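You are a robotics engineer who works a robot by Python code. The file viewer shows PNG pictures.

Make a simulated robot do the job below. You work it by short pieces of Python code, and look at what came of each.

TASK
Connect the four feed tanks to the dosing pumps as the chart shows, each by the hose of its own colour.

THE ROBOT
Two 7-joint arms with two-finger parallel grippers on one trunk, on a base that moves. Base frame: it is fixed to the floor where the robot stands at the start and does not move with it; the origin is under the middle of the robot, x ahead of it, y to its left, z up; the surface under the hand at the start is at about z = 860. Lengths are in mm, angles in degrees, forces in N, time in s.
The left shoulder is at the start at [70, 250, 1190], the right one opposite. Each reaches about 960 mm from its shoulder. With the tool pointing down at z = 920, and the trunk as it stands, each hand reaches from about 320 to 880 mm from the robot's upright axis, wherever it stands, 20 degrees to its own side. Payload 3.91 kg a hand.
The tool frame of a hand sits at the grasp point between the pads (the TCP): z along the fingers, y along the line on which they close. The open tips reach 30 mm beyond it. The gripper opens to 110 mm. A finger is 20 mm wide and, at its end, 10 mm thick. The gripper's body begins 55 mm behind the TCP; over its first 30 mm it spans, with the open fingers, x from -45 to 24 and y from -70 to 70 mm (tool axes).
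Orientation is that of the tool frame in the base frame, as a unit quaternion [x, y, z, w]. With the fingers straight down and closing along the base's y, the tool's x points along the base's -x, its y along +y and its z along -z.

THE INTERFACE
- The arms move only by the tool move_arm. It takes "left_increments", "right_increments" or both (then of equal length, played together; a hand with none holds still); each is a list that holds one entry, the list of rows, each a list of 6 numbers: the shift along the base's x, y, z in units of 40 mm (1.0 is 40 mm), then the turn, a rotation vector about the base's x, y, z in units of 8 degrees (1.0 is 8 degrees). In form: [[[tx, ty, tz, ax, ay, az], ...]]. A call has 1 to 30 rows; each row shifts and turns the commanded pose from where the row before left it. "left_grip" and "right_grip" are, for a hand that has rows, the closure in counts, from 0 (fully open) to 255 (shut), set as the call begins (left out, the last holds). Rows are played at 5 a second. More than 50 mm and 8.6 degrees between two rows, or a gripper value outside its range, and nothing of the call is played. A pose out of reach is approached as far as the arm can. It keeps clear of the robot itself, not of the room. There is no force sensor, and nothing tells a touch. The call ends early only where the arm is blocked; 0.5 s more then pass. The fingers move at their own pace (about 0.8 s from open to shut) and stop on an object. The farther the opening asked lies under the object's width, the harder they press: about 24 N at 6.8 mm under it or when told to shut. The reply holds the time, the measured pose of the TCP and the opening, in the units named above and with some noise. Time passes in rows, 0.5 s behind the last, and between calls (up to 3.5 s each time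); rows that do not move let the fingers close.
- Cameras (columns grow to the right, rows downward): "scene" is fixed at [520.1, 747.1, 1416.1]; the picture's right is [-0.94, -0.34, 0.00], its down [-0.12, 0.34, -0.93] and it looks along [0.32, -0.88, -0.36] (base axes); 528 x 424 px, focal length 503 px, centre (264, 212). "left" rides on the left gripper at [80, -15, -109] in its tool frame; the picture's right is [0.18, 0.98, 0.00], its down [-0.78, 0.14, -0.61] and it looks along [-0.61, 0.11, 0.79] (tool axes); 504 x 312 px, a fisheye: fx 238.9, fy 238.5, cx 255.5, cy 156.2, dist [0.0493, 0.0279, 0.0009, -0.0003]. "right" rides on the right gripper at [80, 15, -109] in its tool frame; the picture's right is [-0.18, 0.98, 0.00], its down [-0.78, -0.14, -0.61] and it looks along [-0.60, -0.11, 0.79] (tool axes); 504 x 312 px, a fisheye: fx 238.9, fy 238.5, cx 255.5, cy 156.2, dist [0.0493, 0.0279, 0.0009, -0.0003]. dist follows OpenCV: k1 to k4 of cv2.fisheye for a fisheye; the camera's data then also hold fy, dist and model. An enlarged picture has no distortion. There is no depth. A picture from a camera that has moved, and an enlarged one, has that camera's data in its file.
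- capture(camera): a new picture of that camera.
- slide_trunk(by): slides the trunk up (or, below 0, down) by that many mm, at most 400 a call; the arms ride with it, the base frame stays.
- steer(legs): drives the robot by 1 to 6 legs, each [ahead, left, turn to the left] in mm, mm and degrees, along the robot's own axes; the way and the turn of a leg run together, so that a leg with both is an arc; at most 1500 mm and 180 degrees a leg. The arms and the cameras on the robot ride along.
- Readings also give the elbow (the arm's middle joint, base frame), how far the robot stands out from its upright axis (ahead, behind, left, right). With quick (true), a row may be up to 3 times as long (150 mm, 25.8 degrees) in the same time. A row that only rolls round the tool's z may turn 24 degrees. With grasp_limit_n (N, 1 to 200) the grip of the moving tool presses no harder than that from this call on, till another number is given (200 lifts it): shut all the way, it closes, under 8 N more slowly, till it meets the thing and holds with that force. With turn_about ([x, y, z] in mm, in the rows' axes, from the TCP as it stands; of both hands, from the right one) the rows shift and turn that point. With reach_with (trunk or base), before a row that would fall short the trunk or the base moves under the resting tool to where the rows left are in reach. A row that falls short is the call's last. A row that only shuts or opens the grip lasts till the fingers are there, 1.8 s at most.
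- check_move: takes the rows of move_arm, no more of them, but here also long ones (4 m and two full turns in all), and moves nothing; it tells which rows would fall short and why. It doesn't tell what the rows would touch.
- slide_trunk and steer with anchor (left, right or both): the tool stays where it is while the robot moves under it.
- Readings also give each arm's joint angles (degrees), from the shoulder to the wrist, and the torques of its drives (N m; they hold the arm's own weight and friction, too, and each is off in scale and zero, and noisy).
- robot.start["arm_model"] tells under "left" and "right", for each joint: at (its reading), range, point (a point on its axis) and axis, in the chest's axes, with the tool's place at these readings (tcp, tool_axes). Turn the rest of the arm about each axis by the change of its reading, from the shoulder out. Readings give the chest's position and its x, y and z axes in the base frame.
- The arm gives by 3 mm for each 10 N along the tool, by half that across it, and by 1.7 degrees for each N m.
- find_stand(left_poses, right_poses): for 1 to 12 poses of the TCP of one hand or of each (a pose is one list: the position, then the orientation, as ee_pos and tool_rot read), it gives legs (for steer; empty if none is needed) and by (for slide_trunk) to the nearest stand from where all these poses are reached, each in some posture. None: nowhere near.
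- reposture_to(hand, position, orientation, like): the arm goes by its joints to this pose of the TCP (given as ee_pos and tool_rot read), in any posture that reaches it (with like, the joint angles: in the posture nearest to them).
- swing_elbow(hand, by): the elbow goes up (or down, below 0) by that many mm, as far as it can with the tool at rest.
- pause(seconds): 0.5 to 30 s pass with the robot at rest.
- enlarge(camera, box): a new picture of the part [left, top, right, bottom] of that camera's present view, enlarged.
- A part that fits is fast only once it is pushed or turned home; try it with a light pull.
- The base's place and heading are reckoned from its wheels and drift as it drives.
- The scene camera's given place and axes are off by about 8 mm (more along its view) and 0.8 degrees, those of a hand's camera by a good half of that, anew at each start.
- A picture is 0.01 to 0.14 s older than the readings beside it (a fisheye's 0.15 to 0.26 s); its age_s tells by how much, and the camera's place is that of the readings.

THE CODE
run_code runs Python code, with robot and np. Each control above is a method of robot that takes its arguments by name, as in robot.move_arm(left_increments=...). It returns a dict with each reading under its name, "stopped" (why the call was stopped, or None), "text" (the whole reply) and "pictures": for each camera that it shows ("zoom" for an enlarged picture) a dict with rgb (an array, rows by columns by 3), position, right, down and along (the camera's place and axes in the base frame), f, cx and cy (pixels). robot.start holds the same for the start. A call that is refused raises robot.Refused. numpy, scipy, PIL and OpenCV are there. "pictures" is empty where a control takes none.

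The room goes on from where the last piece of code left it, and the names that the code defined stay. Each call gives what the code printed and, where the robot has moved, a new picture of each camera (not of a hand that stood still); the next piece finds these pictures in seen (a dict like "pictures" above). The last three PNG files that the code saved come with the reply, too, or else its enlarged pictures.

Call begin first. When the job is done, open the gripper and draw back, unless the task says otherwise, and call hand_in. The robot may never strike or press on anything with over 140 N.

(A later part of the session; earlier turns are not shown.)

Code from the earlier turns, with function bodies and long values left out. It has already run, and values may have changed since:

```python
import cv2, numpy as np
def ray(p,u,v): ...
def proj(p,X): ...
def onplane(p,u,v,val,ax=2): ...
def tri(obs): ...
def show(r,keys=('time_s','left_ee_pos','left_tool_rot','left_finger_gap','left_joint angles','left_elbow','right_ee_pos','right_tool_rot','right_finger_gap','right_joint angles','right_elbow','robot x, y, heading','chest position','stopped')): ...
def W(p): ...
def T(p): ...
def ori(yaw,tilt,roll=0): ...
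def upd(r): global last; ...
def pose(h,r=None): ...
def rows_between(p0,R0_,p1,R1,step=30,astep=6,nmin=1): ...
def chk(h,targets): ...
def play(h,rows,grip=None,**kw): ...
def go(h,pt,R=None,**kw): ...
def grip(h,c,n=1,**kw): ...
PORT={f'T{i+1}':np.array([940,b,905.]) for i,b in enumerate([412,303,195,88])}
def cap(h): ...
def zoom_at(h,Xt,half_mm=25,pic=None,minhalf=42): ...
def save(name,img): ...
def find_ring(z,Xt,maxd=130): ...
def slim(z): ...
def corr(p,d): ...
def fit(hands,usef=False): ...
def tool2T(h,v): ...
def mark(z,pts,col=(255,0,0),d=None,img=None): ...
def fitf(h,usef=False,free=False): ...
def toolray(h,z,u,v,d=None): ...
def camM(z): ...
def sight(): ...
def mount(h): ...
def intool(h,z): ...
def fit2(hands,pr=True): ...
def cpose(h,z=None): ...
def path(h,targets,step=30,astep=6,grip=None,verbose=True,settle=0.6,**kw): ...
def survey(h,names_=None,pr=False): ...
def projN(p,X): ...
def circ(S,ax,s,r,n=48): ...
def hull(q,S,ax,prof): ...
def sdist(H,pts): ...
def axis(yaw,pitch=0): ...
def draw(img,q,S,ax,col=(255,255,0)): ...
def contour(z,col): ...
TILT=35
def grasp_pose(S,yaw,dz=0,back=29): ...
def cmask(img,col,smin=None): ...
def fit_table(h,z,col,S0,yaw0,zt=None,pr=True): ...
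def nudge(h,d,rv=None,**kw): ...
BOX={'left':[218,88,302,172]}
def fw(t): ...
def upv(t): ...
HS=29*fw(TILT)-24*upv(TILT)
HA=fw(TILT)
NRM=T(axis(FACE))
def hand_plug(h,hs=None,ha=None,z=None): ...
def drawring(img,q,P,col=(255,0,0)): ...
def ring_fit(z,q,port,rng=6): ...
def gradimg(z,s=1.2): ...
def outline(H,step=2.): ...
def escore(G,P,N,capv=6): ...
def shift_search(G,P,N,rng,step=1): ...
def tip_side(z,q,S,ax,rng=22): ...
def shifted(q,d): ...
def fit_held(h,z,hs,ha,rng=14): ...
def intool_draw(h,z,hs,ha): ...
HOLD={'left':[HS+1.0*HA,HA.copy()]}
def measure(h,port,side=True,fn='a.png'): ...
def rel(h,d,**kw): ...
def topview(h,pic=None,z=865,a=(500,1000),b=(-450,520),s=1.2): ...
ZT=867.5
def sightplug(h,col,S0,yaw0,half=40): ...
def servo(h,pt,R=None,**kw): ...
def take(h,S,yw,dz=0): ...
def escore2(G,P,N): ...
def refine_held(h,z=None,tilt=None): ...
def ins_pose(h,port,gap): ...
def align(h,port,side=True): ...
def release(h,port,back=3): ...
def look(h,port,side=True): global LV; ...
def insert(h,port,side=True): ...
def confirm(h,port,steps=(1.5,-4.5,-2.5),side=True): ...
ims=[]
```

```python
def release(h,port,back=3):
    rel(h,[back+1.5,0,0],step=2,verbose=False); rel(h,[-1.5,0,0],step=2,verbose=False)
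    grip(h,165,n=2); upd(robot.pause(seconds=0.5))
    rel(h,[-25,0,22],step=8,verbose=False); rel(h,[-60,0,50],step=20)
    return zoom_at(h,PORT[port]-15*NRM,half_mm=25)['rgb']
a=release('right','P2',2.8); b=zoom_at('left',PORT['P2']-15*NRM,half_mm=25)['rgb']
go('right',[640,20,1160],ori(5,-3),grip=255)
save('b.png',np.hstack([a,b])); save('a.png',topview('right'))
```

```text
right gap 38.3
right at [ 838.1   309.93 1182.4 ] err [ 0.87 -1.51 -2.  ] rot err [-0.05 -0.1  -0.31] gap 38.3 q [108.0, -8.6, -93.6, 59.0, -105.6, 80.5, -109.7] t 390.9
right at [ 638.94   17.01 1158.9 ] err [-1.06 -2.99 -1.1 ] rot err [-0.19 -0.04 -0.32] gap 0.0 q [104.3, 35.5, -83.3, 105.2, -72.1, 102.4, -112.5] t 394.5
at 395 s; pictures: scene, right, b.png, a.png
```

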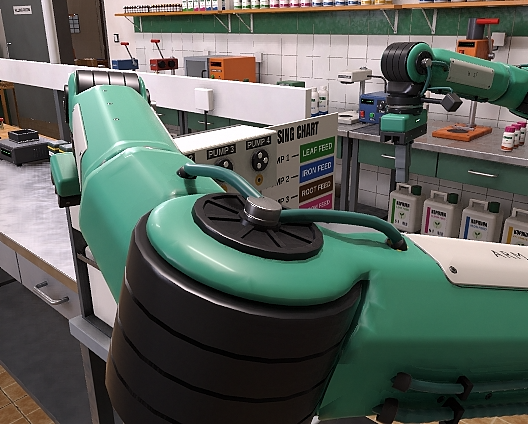

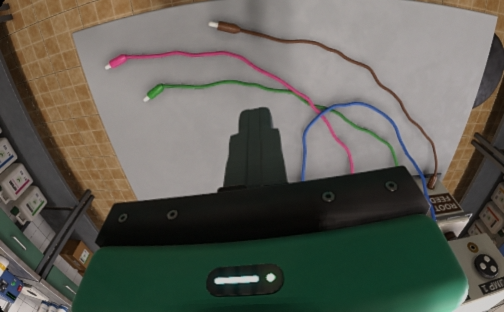

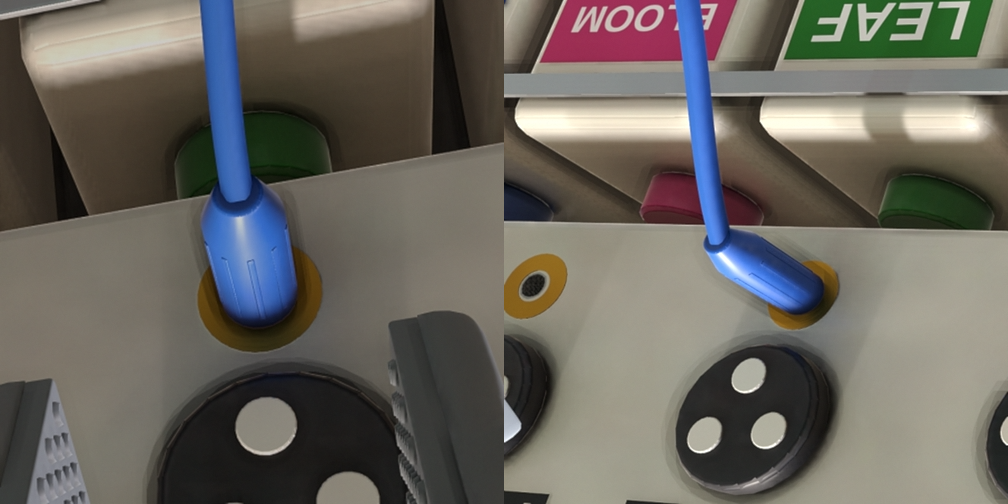

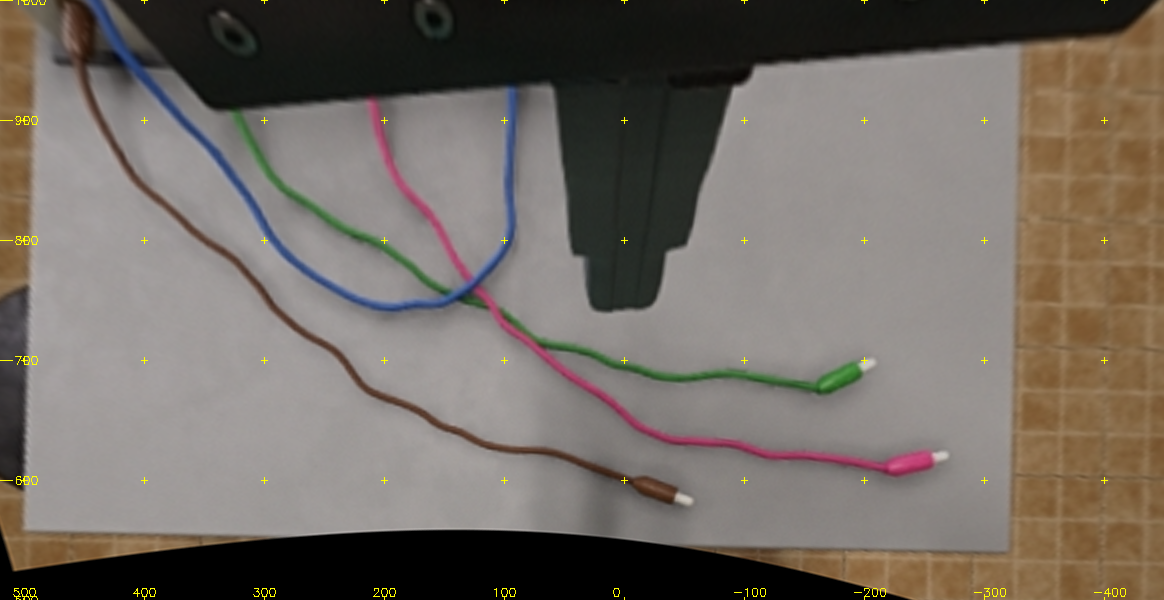

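```python
go('right',[640,-235,1000],ori(-20,0),grip=150)
S,yw,im=sightplug('right','pink',[617,-256,ZT],-77,half=40)
pg,Rg=grasp_pose(S,yw); save('b.png',im)
print(chk('right',[(pg+[0,0,70],Rg),(pg,Rg)]))
path('right',[(pg+[0,0,70],Rg),(pg+[0,0,25],Rg)],step=20)
```

```text
right at [ 637.49 -234.52 1003.4 ] err [-2.51  0.48  3.4 ] rot err [-0.12  0.34 -0.07] gap 44.9 q [92.1, 68.8, -91.2, 111.4, -88.9, 90.6, -117.5] t 398.5
pink shoulder [ 617.97 -250.5   867.5 ] yaw -77.5 n 400 mean 0.39 rms 0.95
every row is in reach
right at [ 612.2  -220.56  920.7 ] err [0.52 1.63 4.2 ] rot err [0.16 0.38 0.06] gap 44.9 q [82.8, 58.0, -100.9, 120.9, -123.5, 105.1, -38.7] t 402.4
at 402 s; pictures: scene, right, b.png
```

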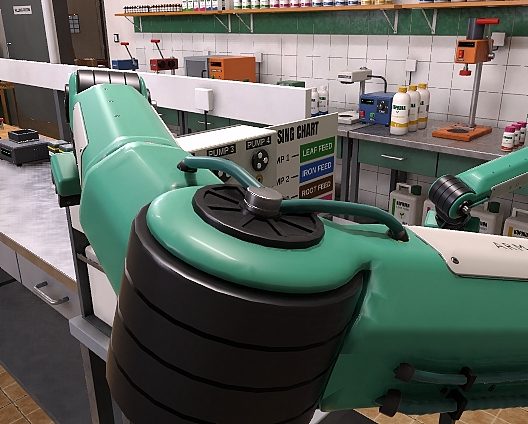

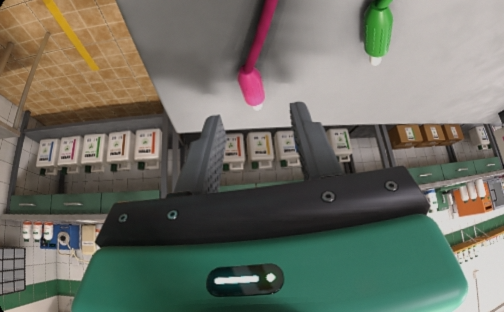

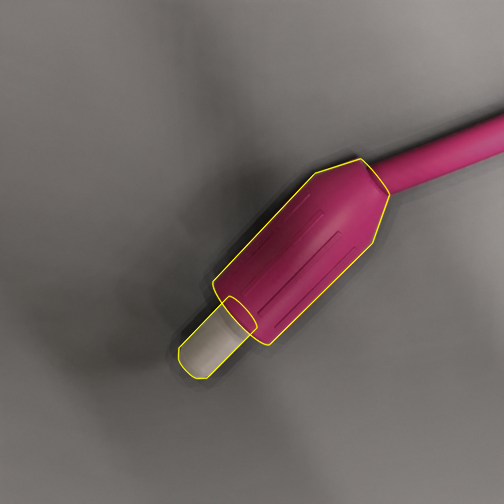

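```python
take('right',S,yw,dz=-0.5)
```

```text
right at [ 611.01 -225.83  898.2 ] err [-0.57 -1.93  1.09] rot err [0.16 0.38 0.06] gap 44.9 q [80.8, 58.0, -102.0, 119.8, -125.7, 103.1, -38.3] t 404.1
right at [ 612.52 -221.4   891.9 ] err [ 0.66 -1.16  1.3 ] rot err [0.16 0.38 0.06] gap 44.9 q [80.1, 57.1, -102.2, 119.3, -126.1, 102.8, -37.6] t 405.5
at grasp, off by [0.16 1.58 0.46]
right gap 14.4
right at [ 611.04 -220.04  922.2 ] err [-0.83  0.2   1.6 ] rot err [ 0.24  0.38 -0.27] gap 14.4 q [82.6, 58.0, -100.2, 121.1, -123.1, 105.9, -38.5] t 408.6
held shift px 3.0 1.0 mm [-0.11  0.33 -0.15]
held at 28.999999999999996 0.32946584494579934 -23.81448002900004
at 409 s; pictures: scene, right, a.png
```

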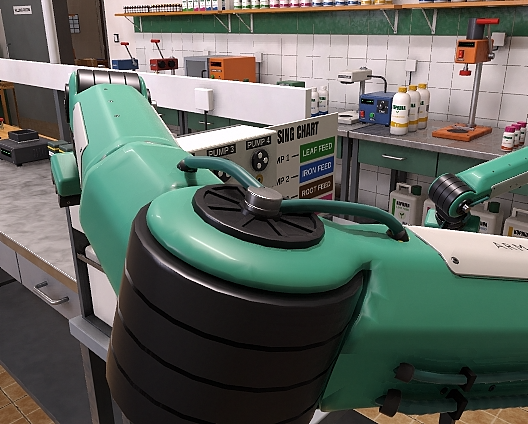

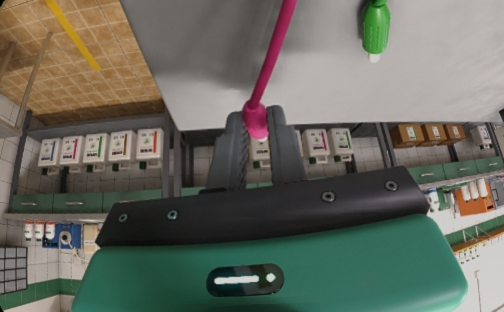

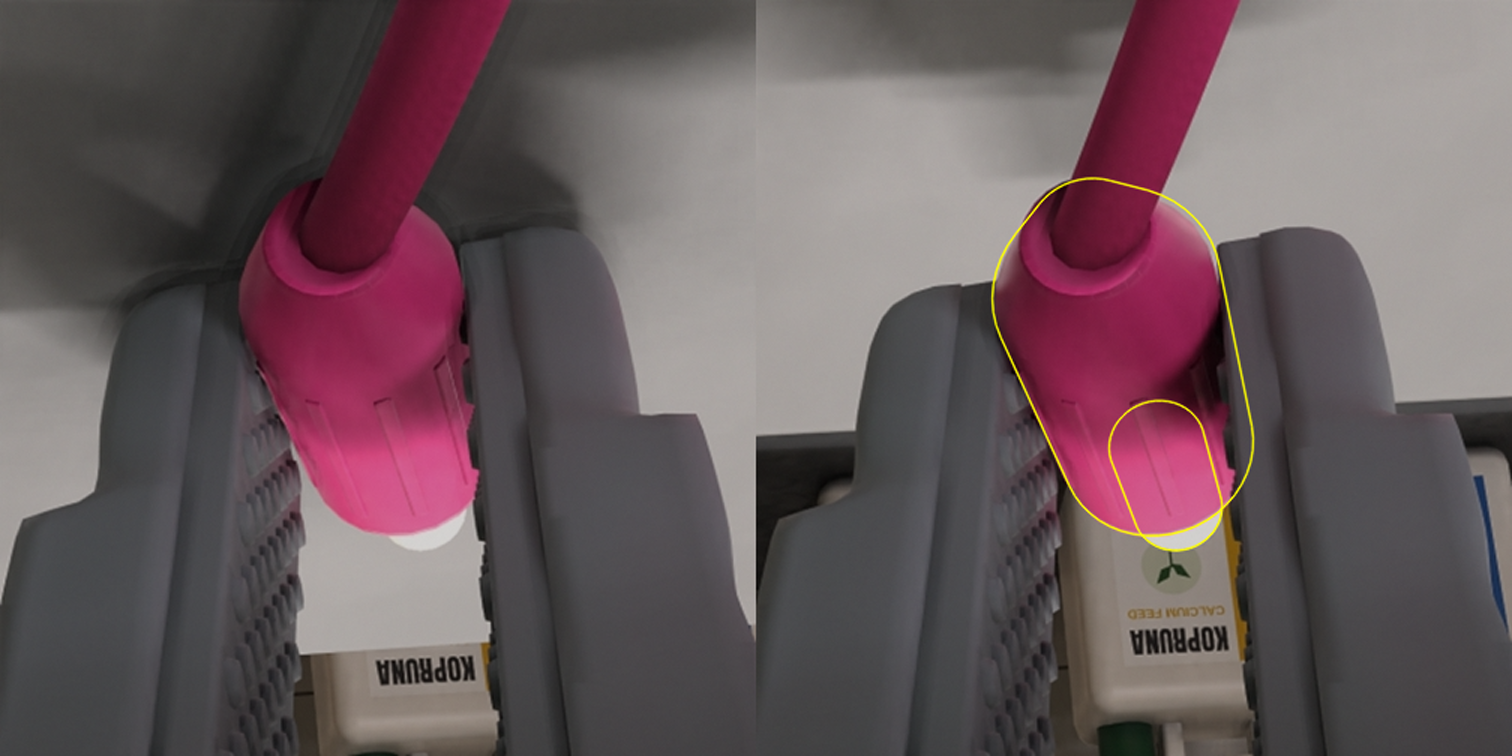

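```python
go('left',[810,370,1180],ori(-32,35))
p,R=ins_pose('right','P4',62)
tr=[([640,-180,1020],ori(-65,TILT)),([710,-70,1125],ori(-30,TILT)),([790,40,1140],ori(-8,TILT))]
path('right',tr,step=15,astep=5)
save('a.png',cv2.resize(cap('left')['rgb'],None,fx=2,fy=2))
```

```text
left at [ 812.12  371.19 1181.  ] err [2.12 1.19 1.  ] rot err [-0.22 -0.03  0.41] gap 0.0 q [118.9, 47.6, -108.9, 95.9, -80.2, 57.0, -163.4] t 411.8
right at [ 792.12   39.6  1142.9 ] err [ 2.12 -0.4   2.9 ] rot err [ 0.06  0.12 -0.14] gap 14.4 q [105.5, 29.7, -93.9, 99.7, -110.4, 84.2, -101.0] t 419.5
at 419 s; pictures: scene, right, left, a.png
```

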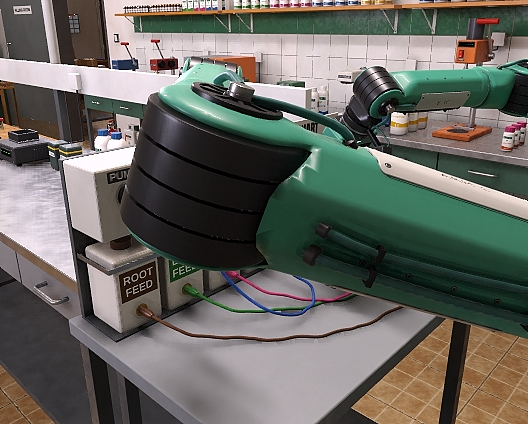

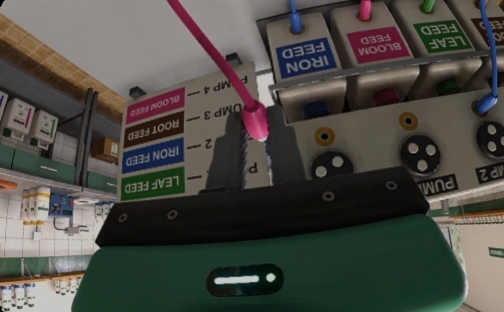

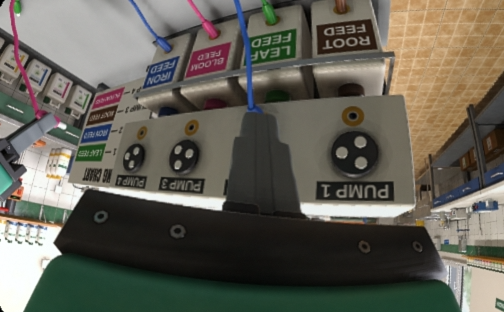

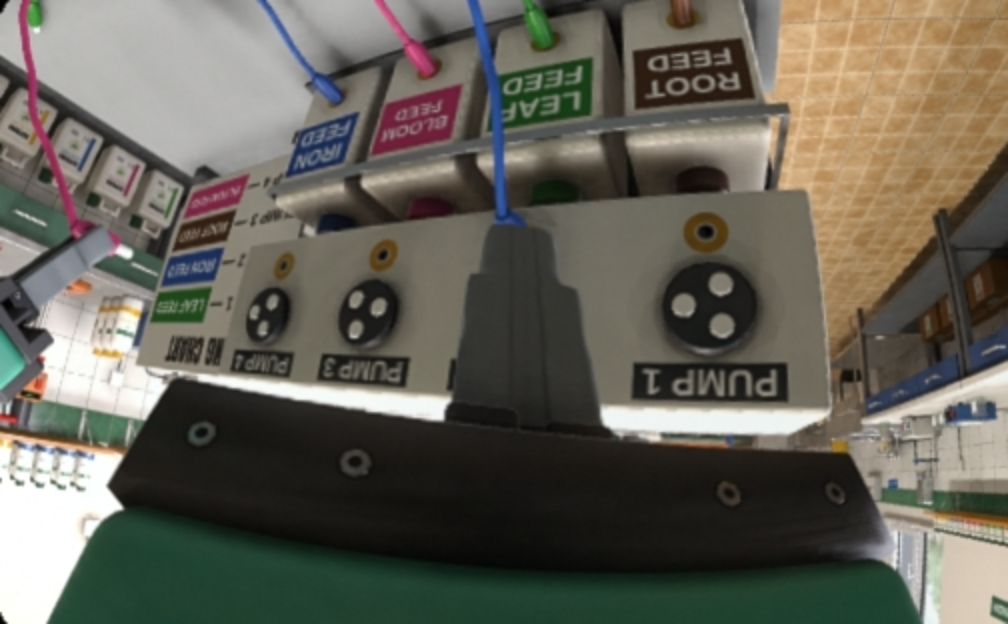

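```python
go('right',p+[0,0,4],R,step=15,astep=5)
HOLD['right'][0]=HS+2*HA
z1=robot.enlarge(camera='right',box=BOX['right'])['pictures']['zoom']; HOLD['right'][0]=fit_held('right',z1,*HOLD['right'])
save('b.png',cv2.resize(refine_held('right'),None,fx=1.5,fy=1.5,interpolation=cv2.INTER_CUBIC))
p2,R2=ins_pose('right','P4',62); go('right',p2+[0,0,4],R2)
m=measure('right','P4')
```

```text
right at [ 859.23   86.89 1114.8 ] err [ 1.75 -2.33 -0.11] rot err [-0.23  0.05 -0.34] gap 14.4 q [101.5, 21.4, -94.5, 85.0, -111.9, 76.3, -111.6] t 421.8
held shift px 0.0 -4.0 mm [0.29 0.06 0.41]
refine [ 0.03  0.   -0.37 -0.3 ] -> held fwd 31.0 side -0.03 up -24.6 yaw -0.4 pitch -0.3
right at [ 855.66   87.55 1116.1 ] err [ 0.29 -1.87  0.58] rot err [-0.15  0.39 -0.2 ] gap 14.4 q [101.5, 21.5, -94.4, 85.4, -111.7, 76.3, -111.8] t 423.0
own view: tip - port (in, left, up) [-45.16  -1.86   4.63] n 288 axis [ 1.   -0.03 -0.01]
both views: [-48.6   -1.9    9.77] resid px [array([ 1.1, 26.4]), array([  0.1, -11.3])] n 142
at 423 s; pictures: scene, right, b.png, a.png
```

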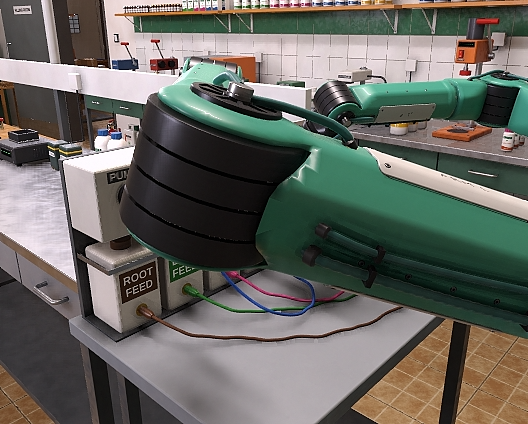

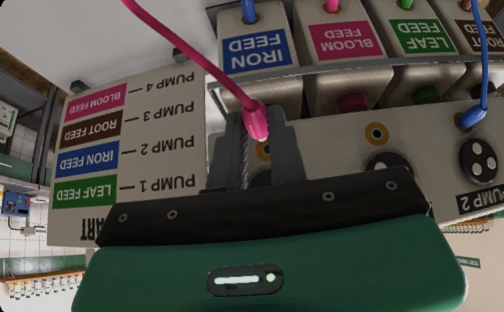

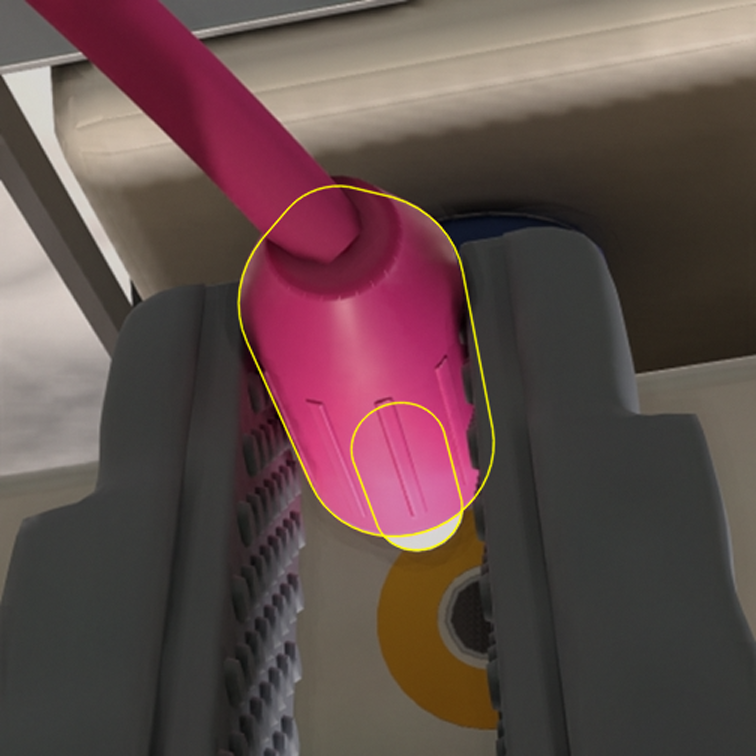

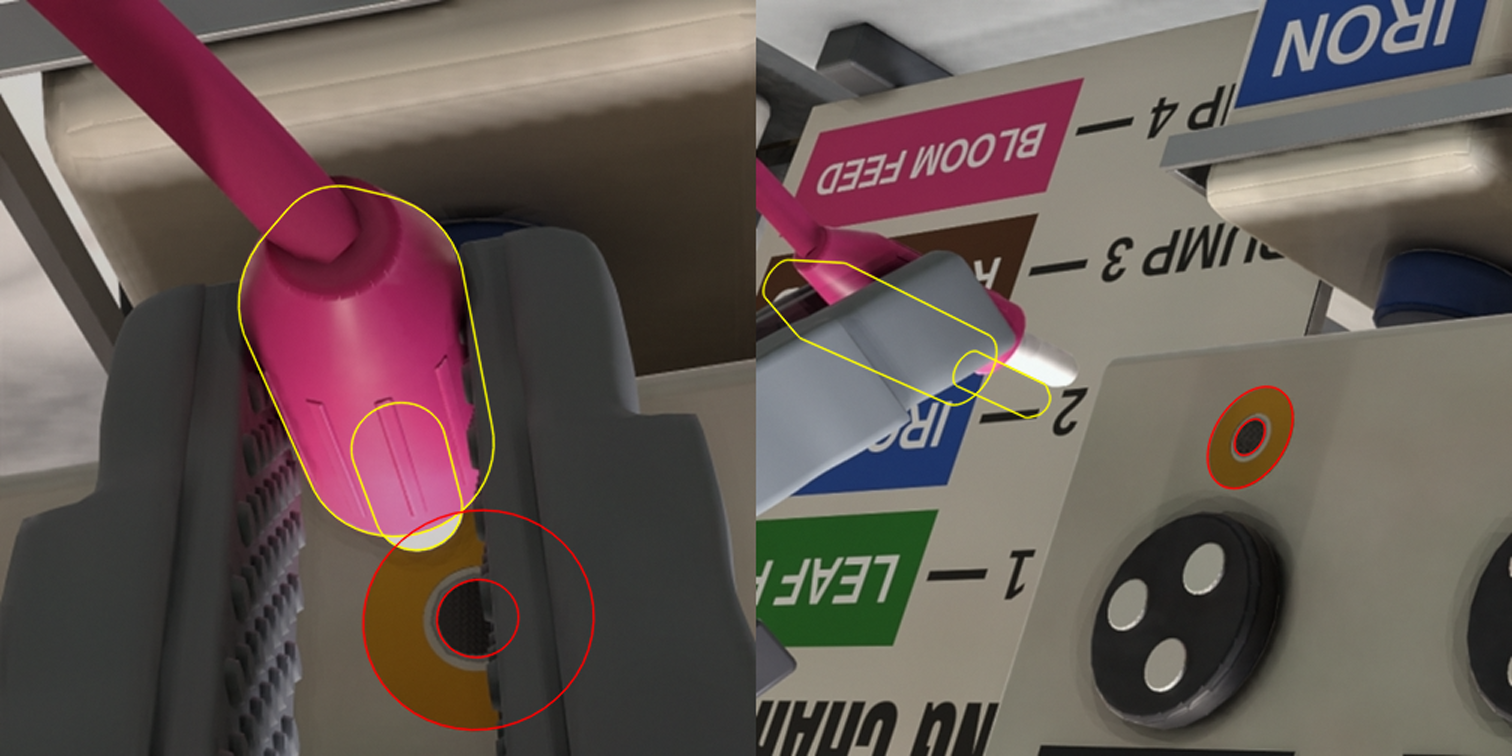

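```python
v=m['own']; rel('right',[-12-v[0],-v[1],-v[2]+0.4],step=8)
tip_side.__defaults__=(14,)
m=measure('right','P4')
```

```text
right at [ 889.26   89.85 1111.8 ] err [ 0.71 -0.66  0.51] rot err [-0.19  0.39 -0.09] gap 14.4 q [100.5, 19.0, -94.4, 78.2, -111.4, 74.2, -116.0] t 425.0
own view: tip - port (in, left, up) [-12.61  -0.     0.11] n 307 axis [ 1.   -0.02 -0.01]
both views: [-11.99  -0.06   0.03] resid px [array([0. , 1.1]), array([ 0. , -0.5])] n 166
at 425 s; pictures: scene, right, a.png
```

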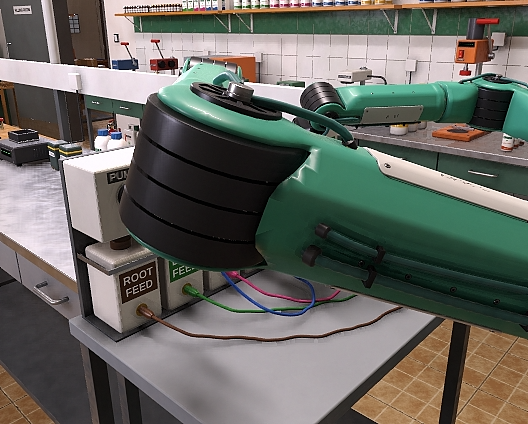

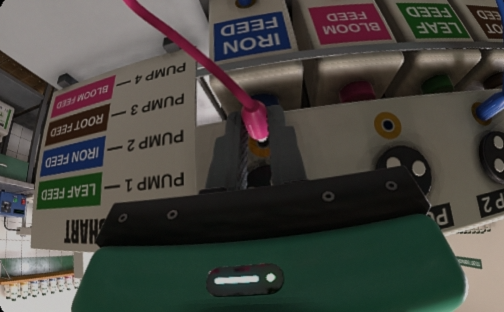

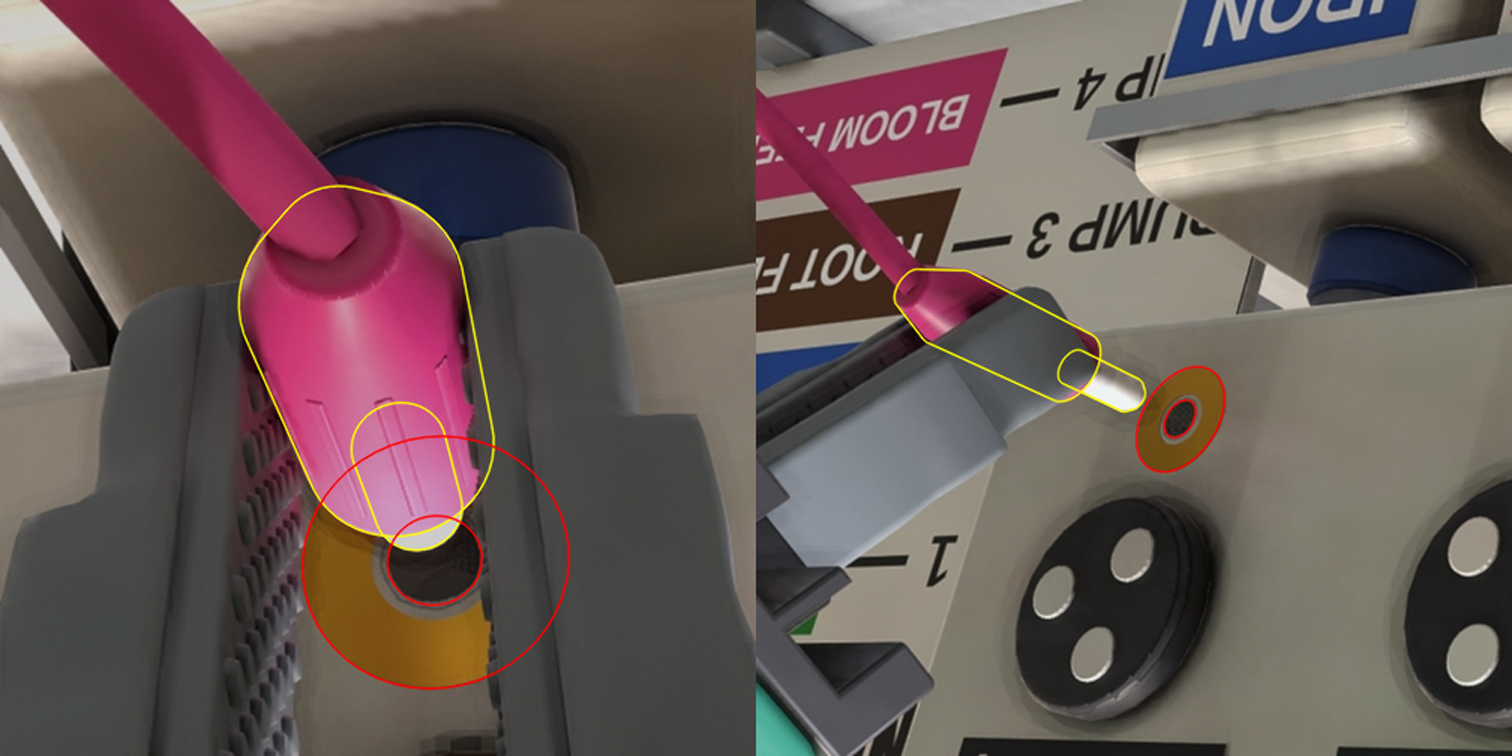

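```python
insert('right','P4')
```

```text
own view: tip - port (in, left, up) [-12.61  -0.     0.12] n 308 axis [ 1.   -0.02 -0.01]
both views: [-12.12  -0.05   0.16] resid px [array([0.1, 1.6]), array([ 0. , -0.7])] n 159
own view: tip - port (in, left, up) [-3.24  0.82 -0.24] n 249 axis [ 1.   -0.03 -0.  ]
both views: [-2.96  0.79 -0.16] resid px [array([0.1, 1.3]), array([ 0. , -0.5])] n 198
own view: tip - port (in, left, up) [-4.8  -0.33 -0.11] n 260 axis [ 1.   -0.02 -0.01]
both views: [-3.81 -0.4  -0.37] resid px [array([0. , 0.9]), array([ 0. , -0.4])] n 180
right at [ 906.52   89.83 1111.9 ] err [-0.46  0.05  0.47] rot err [-0.25  0.52  0.03] gap 14.4 q [100.0, 17.3, -94.3, 73.6, -110.6, 73.2, -119.1] t 429.6
  own: in,left,up [ 5.65 -0.19 -0.47] n 119 tq [36.85, 0.59, 9.75, -1.36, -1.2, -0.77, -0.07] gap 14.4
right at [ 916.52   88.32 1112.5 ] err [-1.45 -1.2   1.07] rot err [-0.33  0.73 -0.23] gap 14.4 q [99.7, 16.2, -94.2, 70.7, -110.2, 72.8, -120.7] t 431.7
  own: in,left,up [13.25  3.55 -5.93] n 19 tq [37.22, 1.12, 9.69, -2.32, -1.81, -1.67, -0.08] gap 14.4
right at [ 917.16   88.35 1111.1 ] err [-3.82 -1.1  -0.33] rot err [-0.3   0.99 -0.08] gap 14.4 q [99.6, 16.0, -94.1, 70.0, -109.8, 72.8, -121.4] t 433.0
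  own: in,left,up [15.29 -0.49 -2.34] n 0 tq [39.84, 1.1, 10.71, -3.17, -2.58, -2.24, -0.1] gap 14.4
at 433 s; pictures: scene, right, b.png, a.png
```

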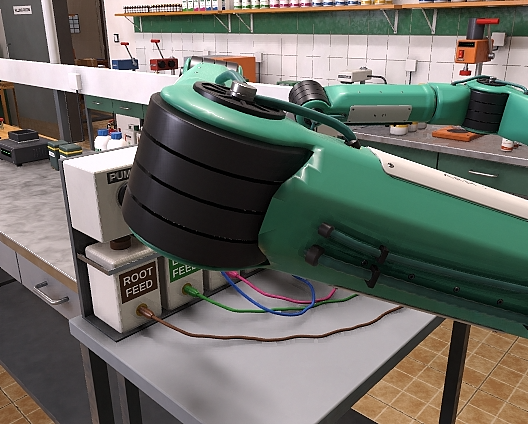

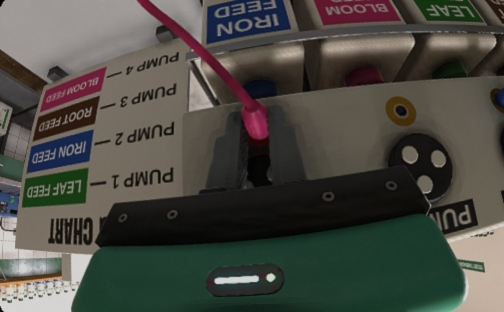

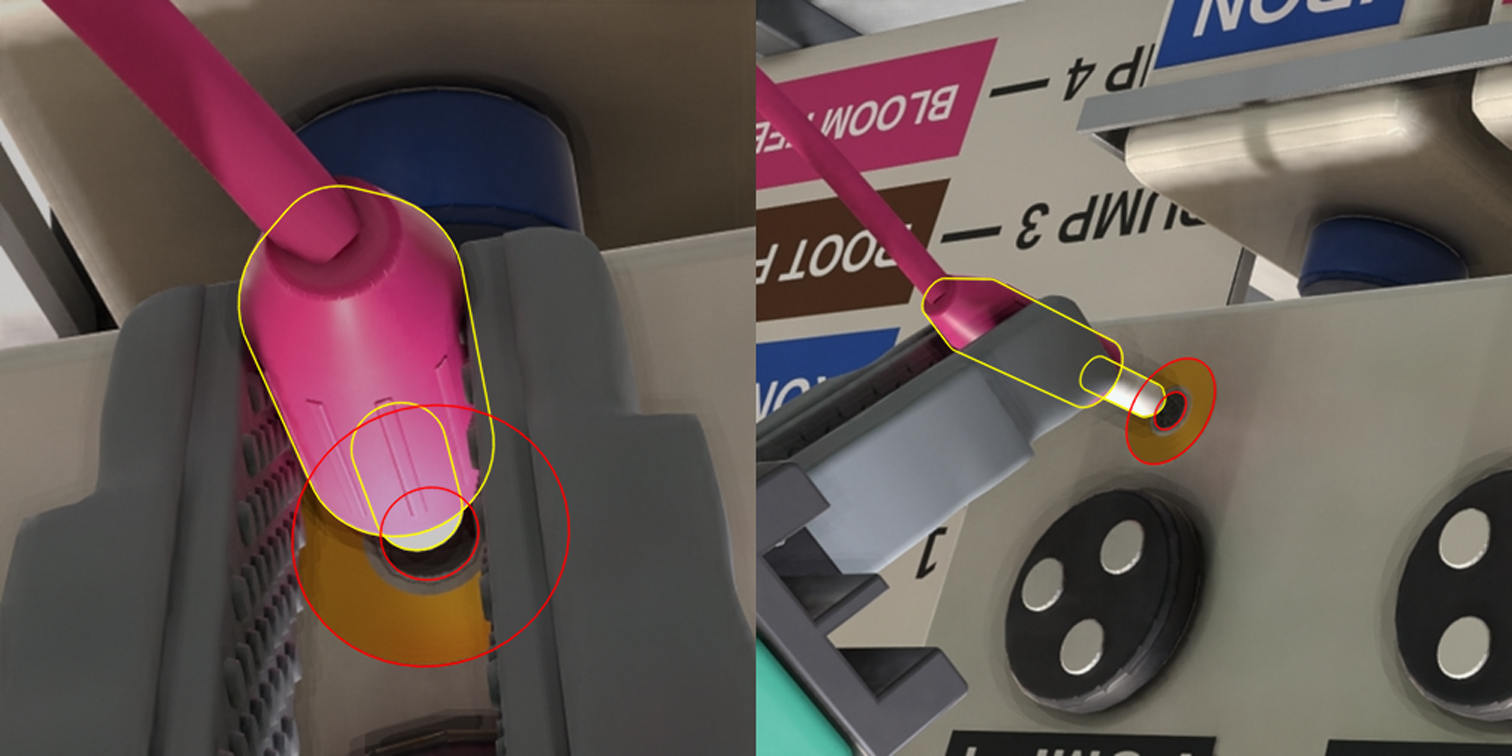

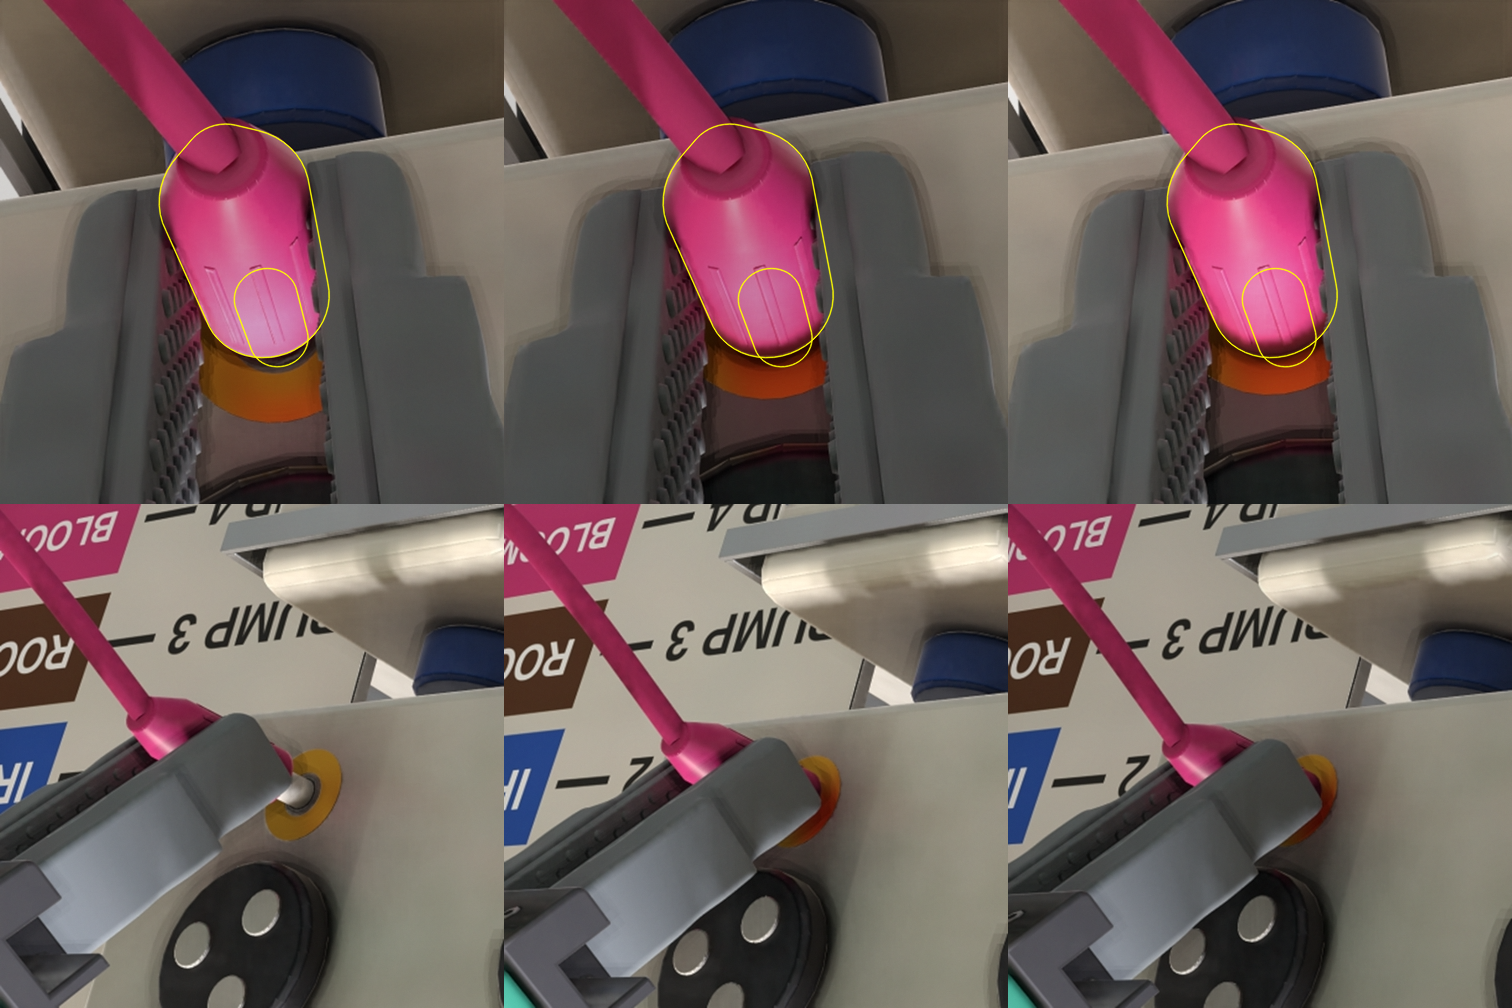

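```python
confirm('right','P4',steps=(1.2,-5,-3))
```

```text
right at [ 917.25   88.38 1111.2 ] err [-4.93 -1.04 -0.23] rot err [-0.39  1.09 -0.23] gap 14.4 q [99.6, 15.8, -94.1, 69.6, -109.7, 72.9, -121.5] t 434.0
  own: in,left,up [15.69 -1.62 -1.98] n 0 tq [40.5, 1.12, 10.6, -3.59, -3.1, -2.88, -0.08] gap 14.4
right at [ 917.03   88.4  1110.8 ] err [-0.15 -1.13 -0.63] rot err [-0.31  0.62 -0.23] gap 14.4 q [99.8, 16.2, -94.2, 70.7, -110.3, 72.7, -120.7] t 435.5
  own: in,left,up [16.32 -0.91 -1.23] n 0 tq [37.63, -0.2, 9.84, -0.85, -1.1, -1.05, -0.03] gap 14.4
right at [ 916.27   88.97 1111.5 ] err [ 2.1  -0.64  0.07] rot err [-0.12  0.18 -0.19] gap 14.4 q [99.8, 16.7, -94.3, 71.7, -110.8, 72.4, -120.0] t 436.7
  own: in,left,up [15.12 -0.55 -1.44] n 0 tq [35.84, 0.03, 9.56, 0.22, 0.1, 0.3, -0.06] gap 14.4
at 437 s; pictures: scene, a.png
```

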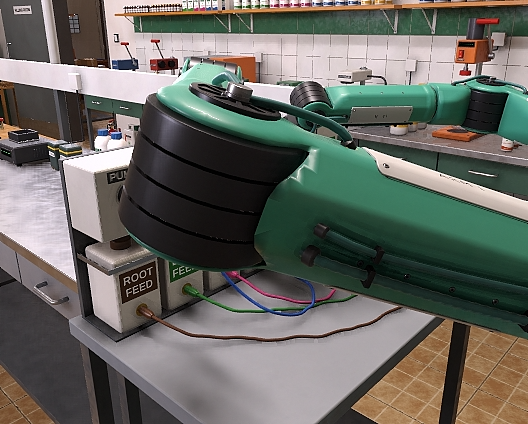

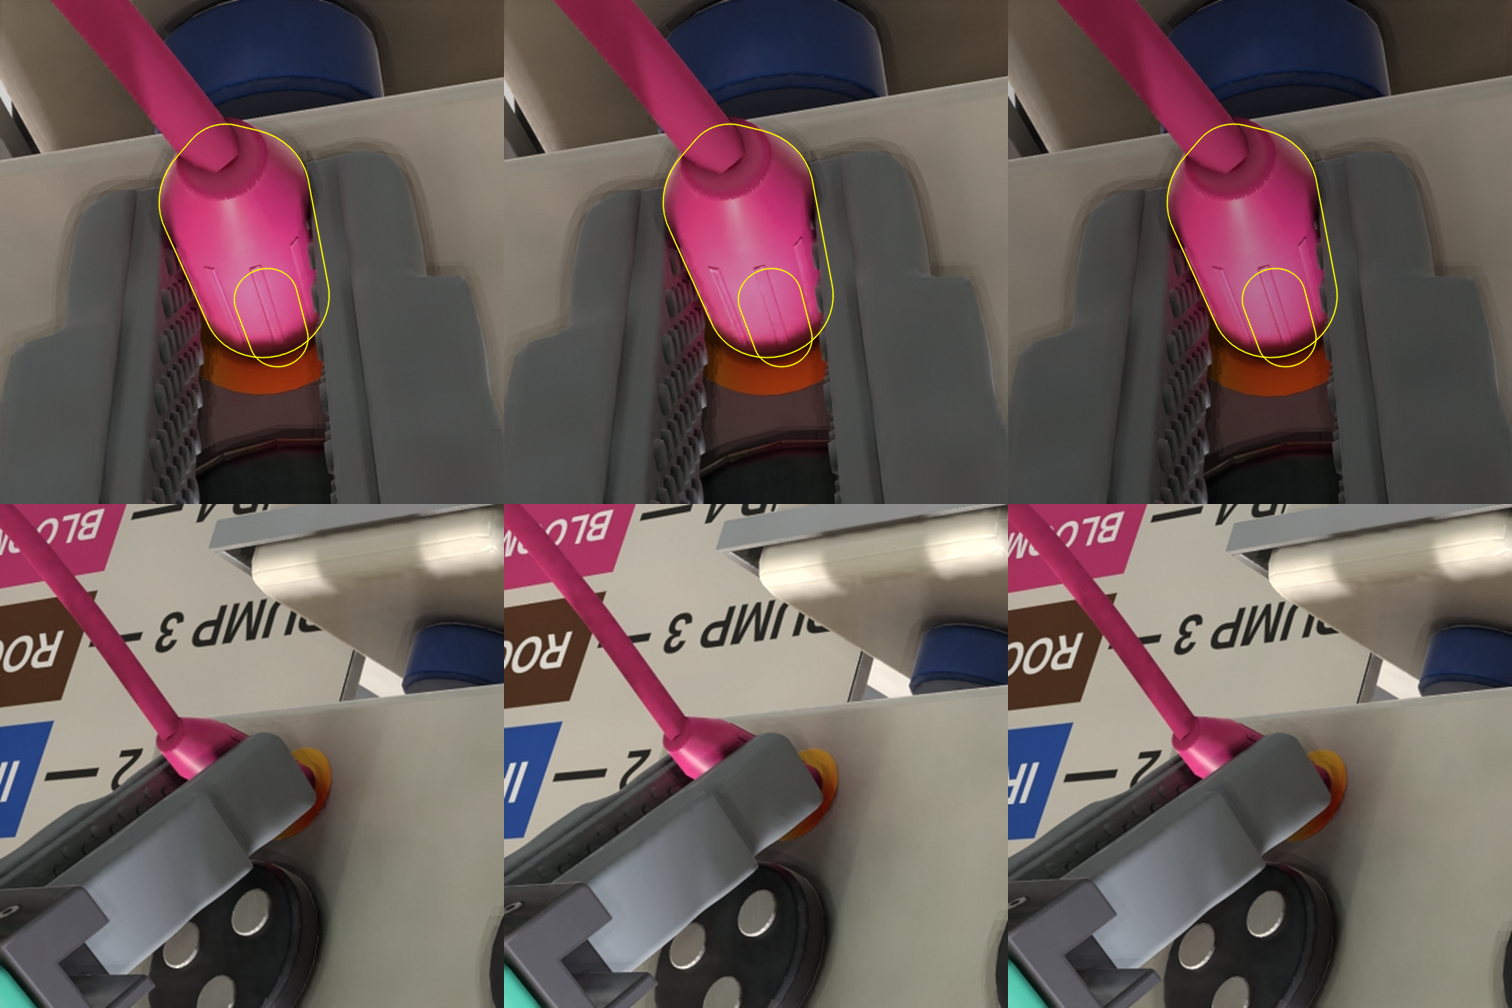

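```python
a=release('right','P4',2.8); b=zoom_at('left',PORT['P4']-15*NRM,half_mm=25)['rgb']
go('right',[660,20,1190],ori(5,0),grip=255)
save('b.png',np.hstack([a,b])); save('a.png',topview('right'))
save('c.png',zoom_at('right',[790,130,900],half_mm=200)['rgb'])
```

```text
right gap 38.7
right at [ 833.07   88.63 1184.  ] err [ 1.07 -2.91  0.57] rot err [-0.01  0.42 -0.27] gap 38.7 q [106.8, 22.2, -91.2, 87.3, -107.0, 81.6, -112.5] t 444.3
right at [ 661.56   18.08 1191.5 ] err [ 1.56 -1.92  1.5 ] rot err [-0.21  0.42  0.13] gap 0.0 q [107.4, 34.1, -84.1, 101.2, -72.4, 102.5, -115.6] t 446.8
at 447 s; pictures: scene, right, b.png, a.png, c.png
```

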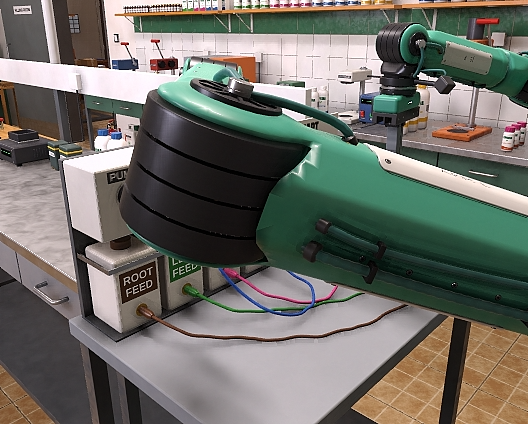

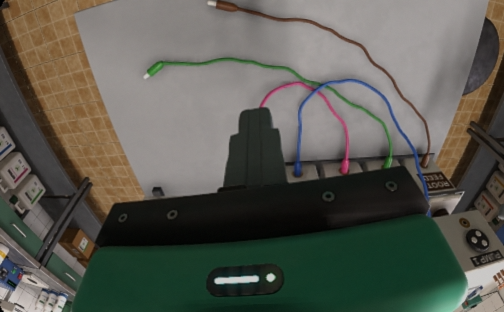

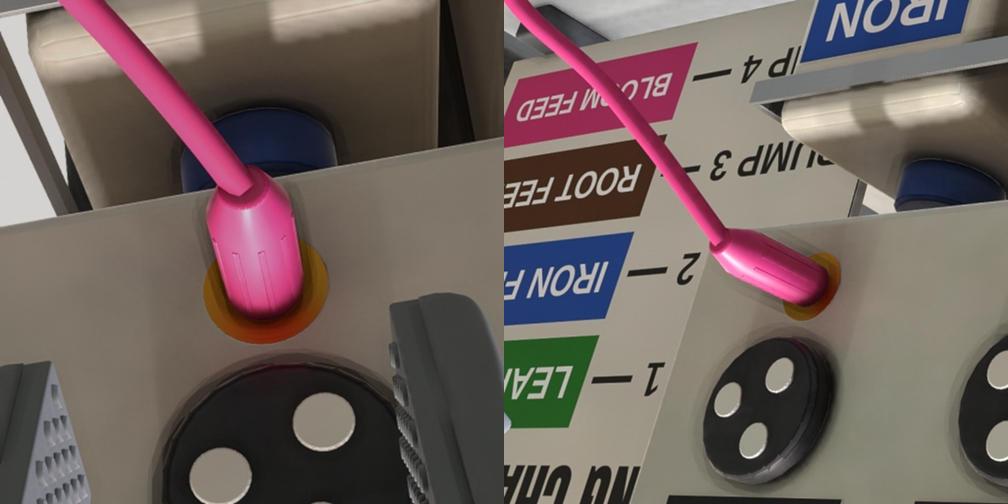

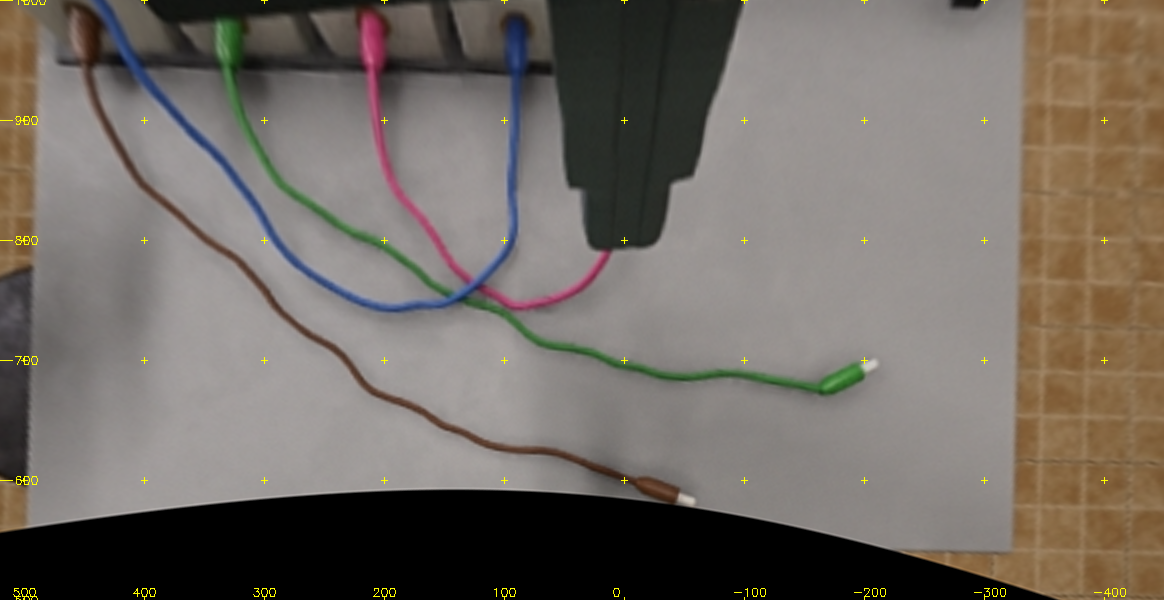

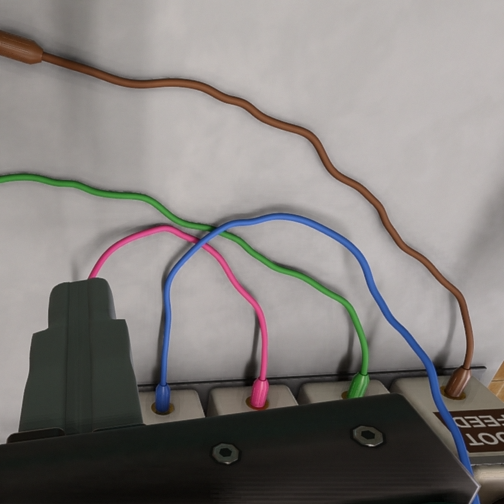

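```python
go('right',[600,-45,1000],ori(-45,0),grip=150)
S,yw,im=sightplug('right','brown',[588,-42,ZT],-112,half=40)
pg,Rg=grasp_pose(S,yw); save('b.png',im)
p,R=ins_pose('right','P3',62)
tr=[([610,40,1020],ori(-90,TILT)),([660,130,1130],ori(-45,TILT)),([780,190,1150],ori(-10,TILT))]
print(chk('right',[(pg+[0,0,70],Rg),(pg,Rg)]+tr+[(p,R),(p+70*NRM,R)]))
```

```text
right at [ 600.82  -46.36 1003.3 ] err [ 0.82 -1.36  3.3 ] rot err [-0.02  0.47 -0.08] gap 44.9 q [96.1, 48.6, -96.7, 121.1, -87.4, 86.2, -63.0] t 449.8
brown shoulder [587.03 -40.63 867.5 ] yaw -109.9 n 438 mean -0.54 rms 0.99
every row is in reach
at 450 s; pictures: scene, right, b.png
```

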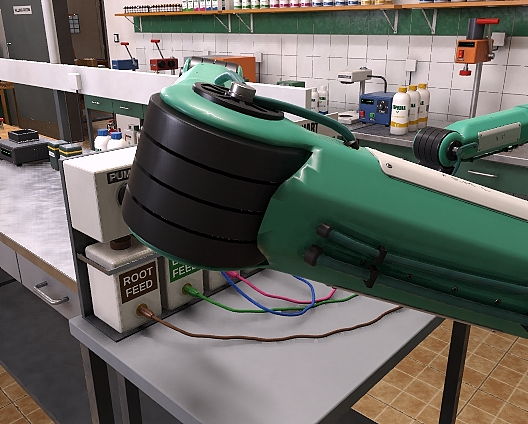

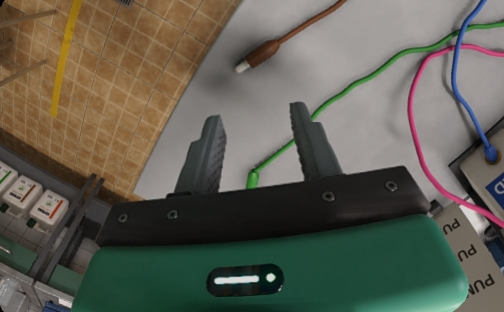

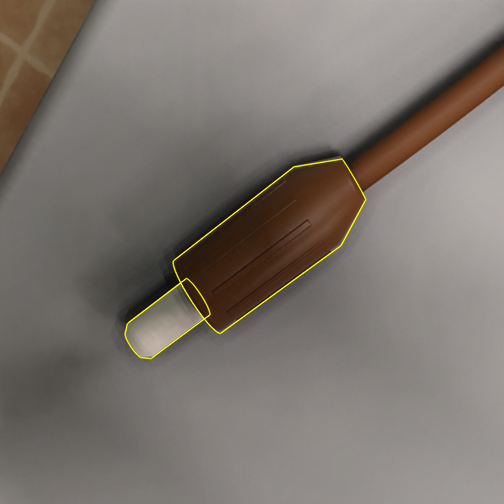

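```python
path('right',[(pg+[0,0,70],Rg),(pg+[0,0,25],Rg)],step=20)
take('right',S,yw,dz=-0.5)
```

```text
right at [599.51 -14.2  917.2 ] err [ 2.59 -0.83  0.7 ] rot err [ 0.12 -0.03 -0.18] gap 44.9 q [97.9, 22.6, -117.5, 105.7, -83.0, 98.7, 10.2] t 454.1
right at [595.76 -12.53 900.8 ] err [ 1.53 -0.86  1.31] rot err [ 0.38 -0.08 -0.08] gap 44.9 q [96.3, 22.0, -118.2, 105.4, -84.2, 97.6, 11.1] t 455.5
right at [595.4  -14.38 890.1 ] err [ 0.29 -2.2   0.07] rot err [ 0.38 -0.08 -0.08] gap 44.9 q [95.4, 21.8, -118.6, 105.0, -85.0, 97.0, 11.1] t 456.8
at grasp, off by [-1.75 -0.68 -0.71]
right gap 14.8
right at [596.26 -13.84 921.2 ] err [ 1.15 -1.65  1.17] rot err [ 0.17  0.07 -0.16] gap 14.8 q [97.9, 22.6, -117.0, 106.2, -82.7, 99.2, 10.7] t 460.2
held shift px 1.0 -1.0 mm [0.06 0.13 0.09]
held at 29.0 0.1280879788022438 -24.104275938474167
at 460 s; pictures: scene, right, a.png
```

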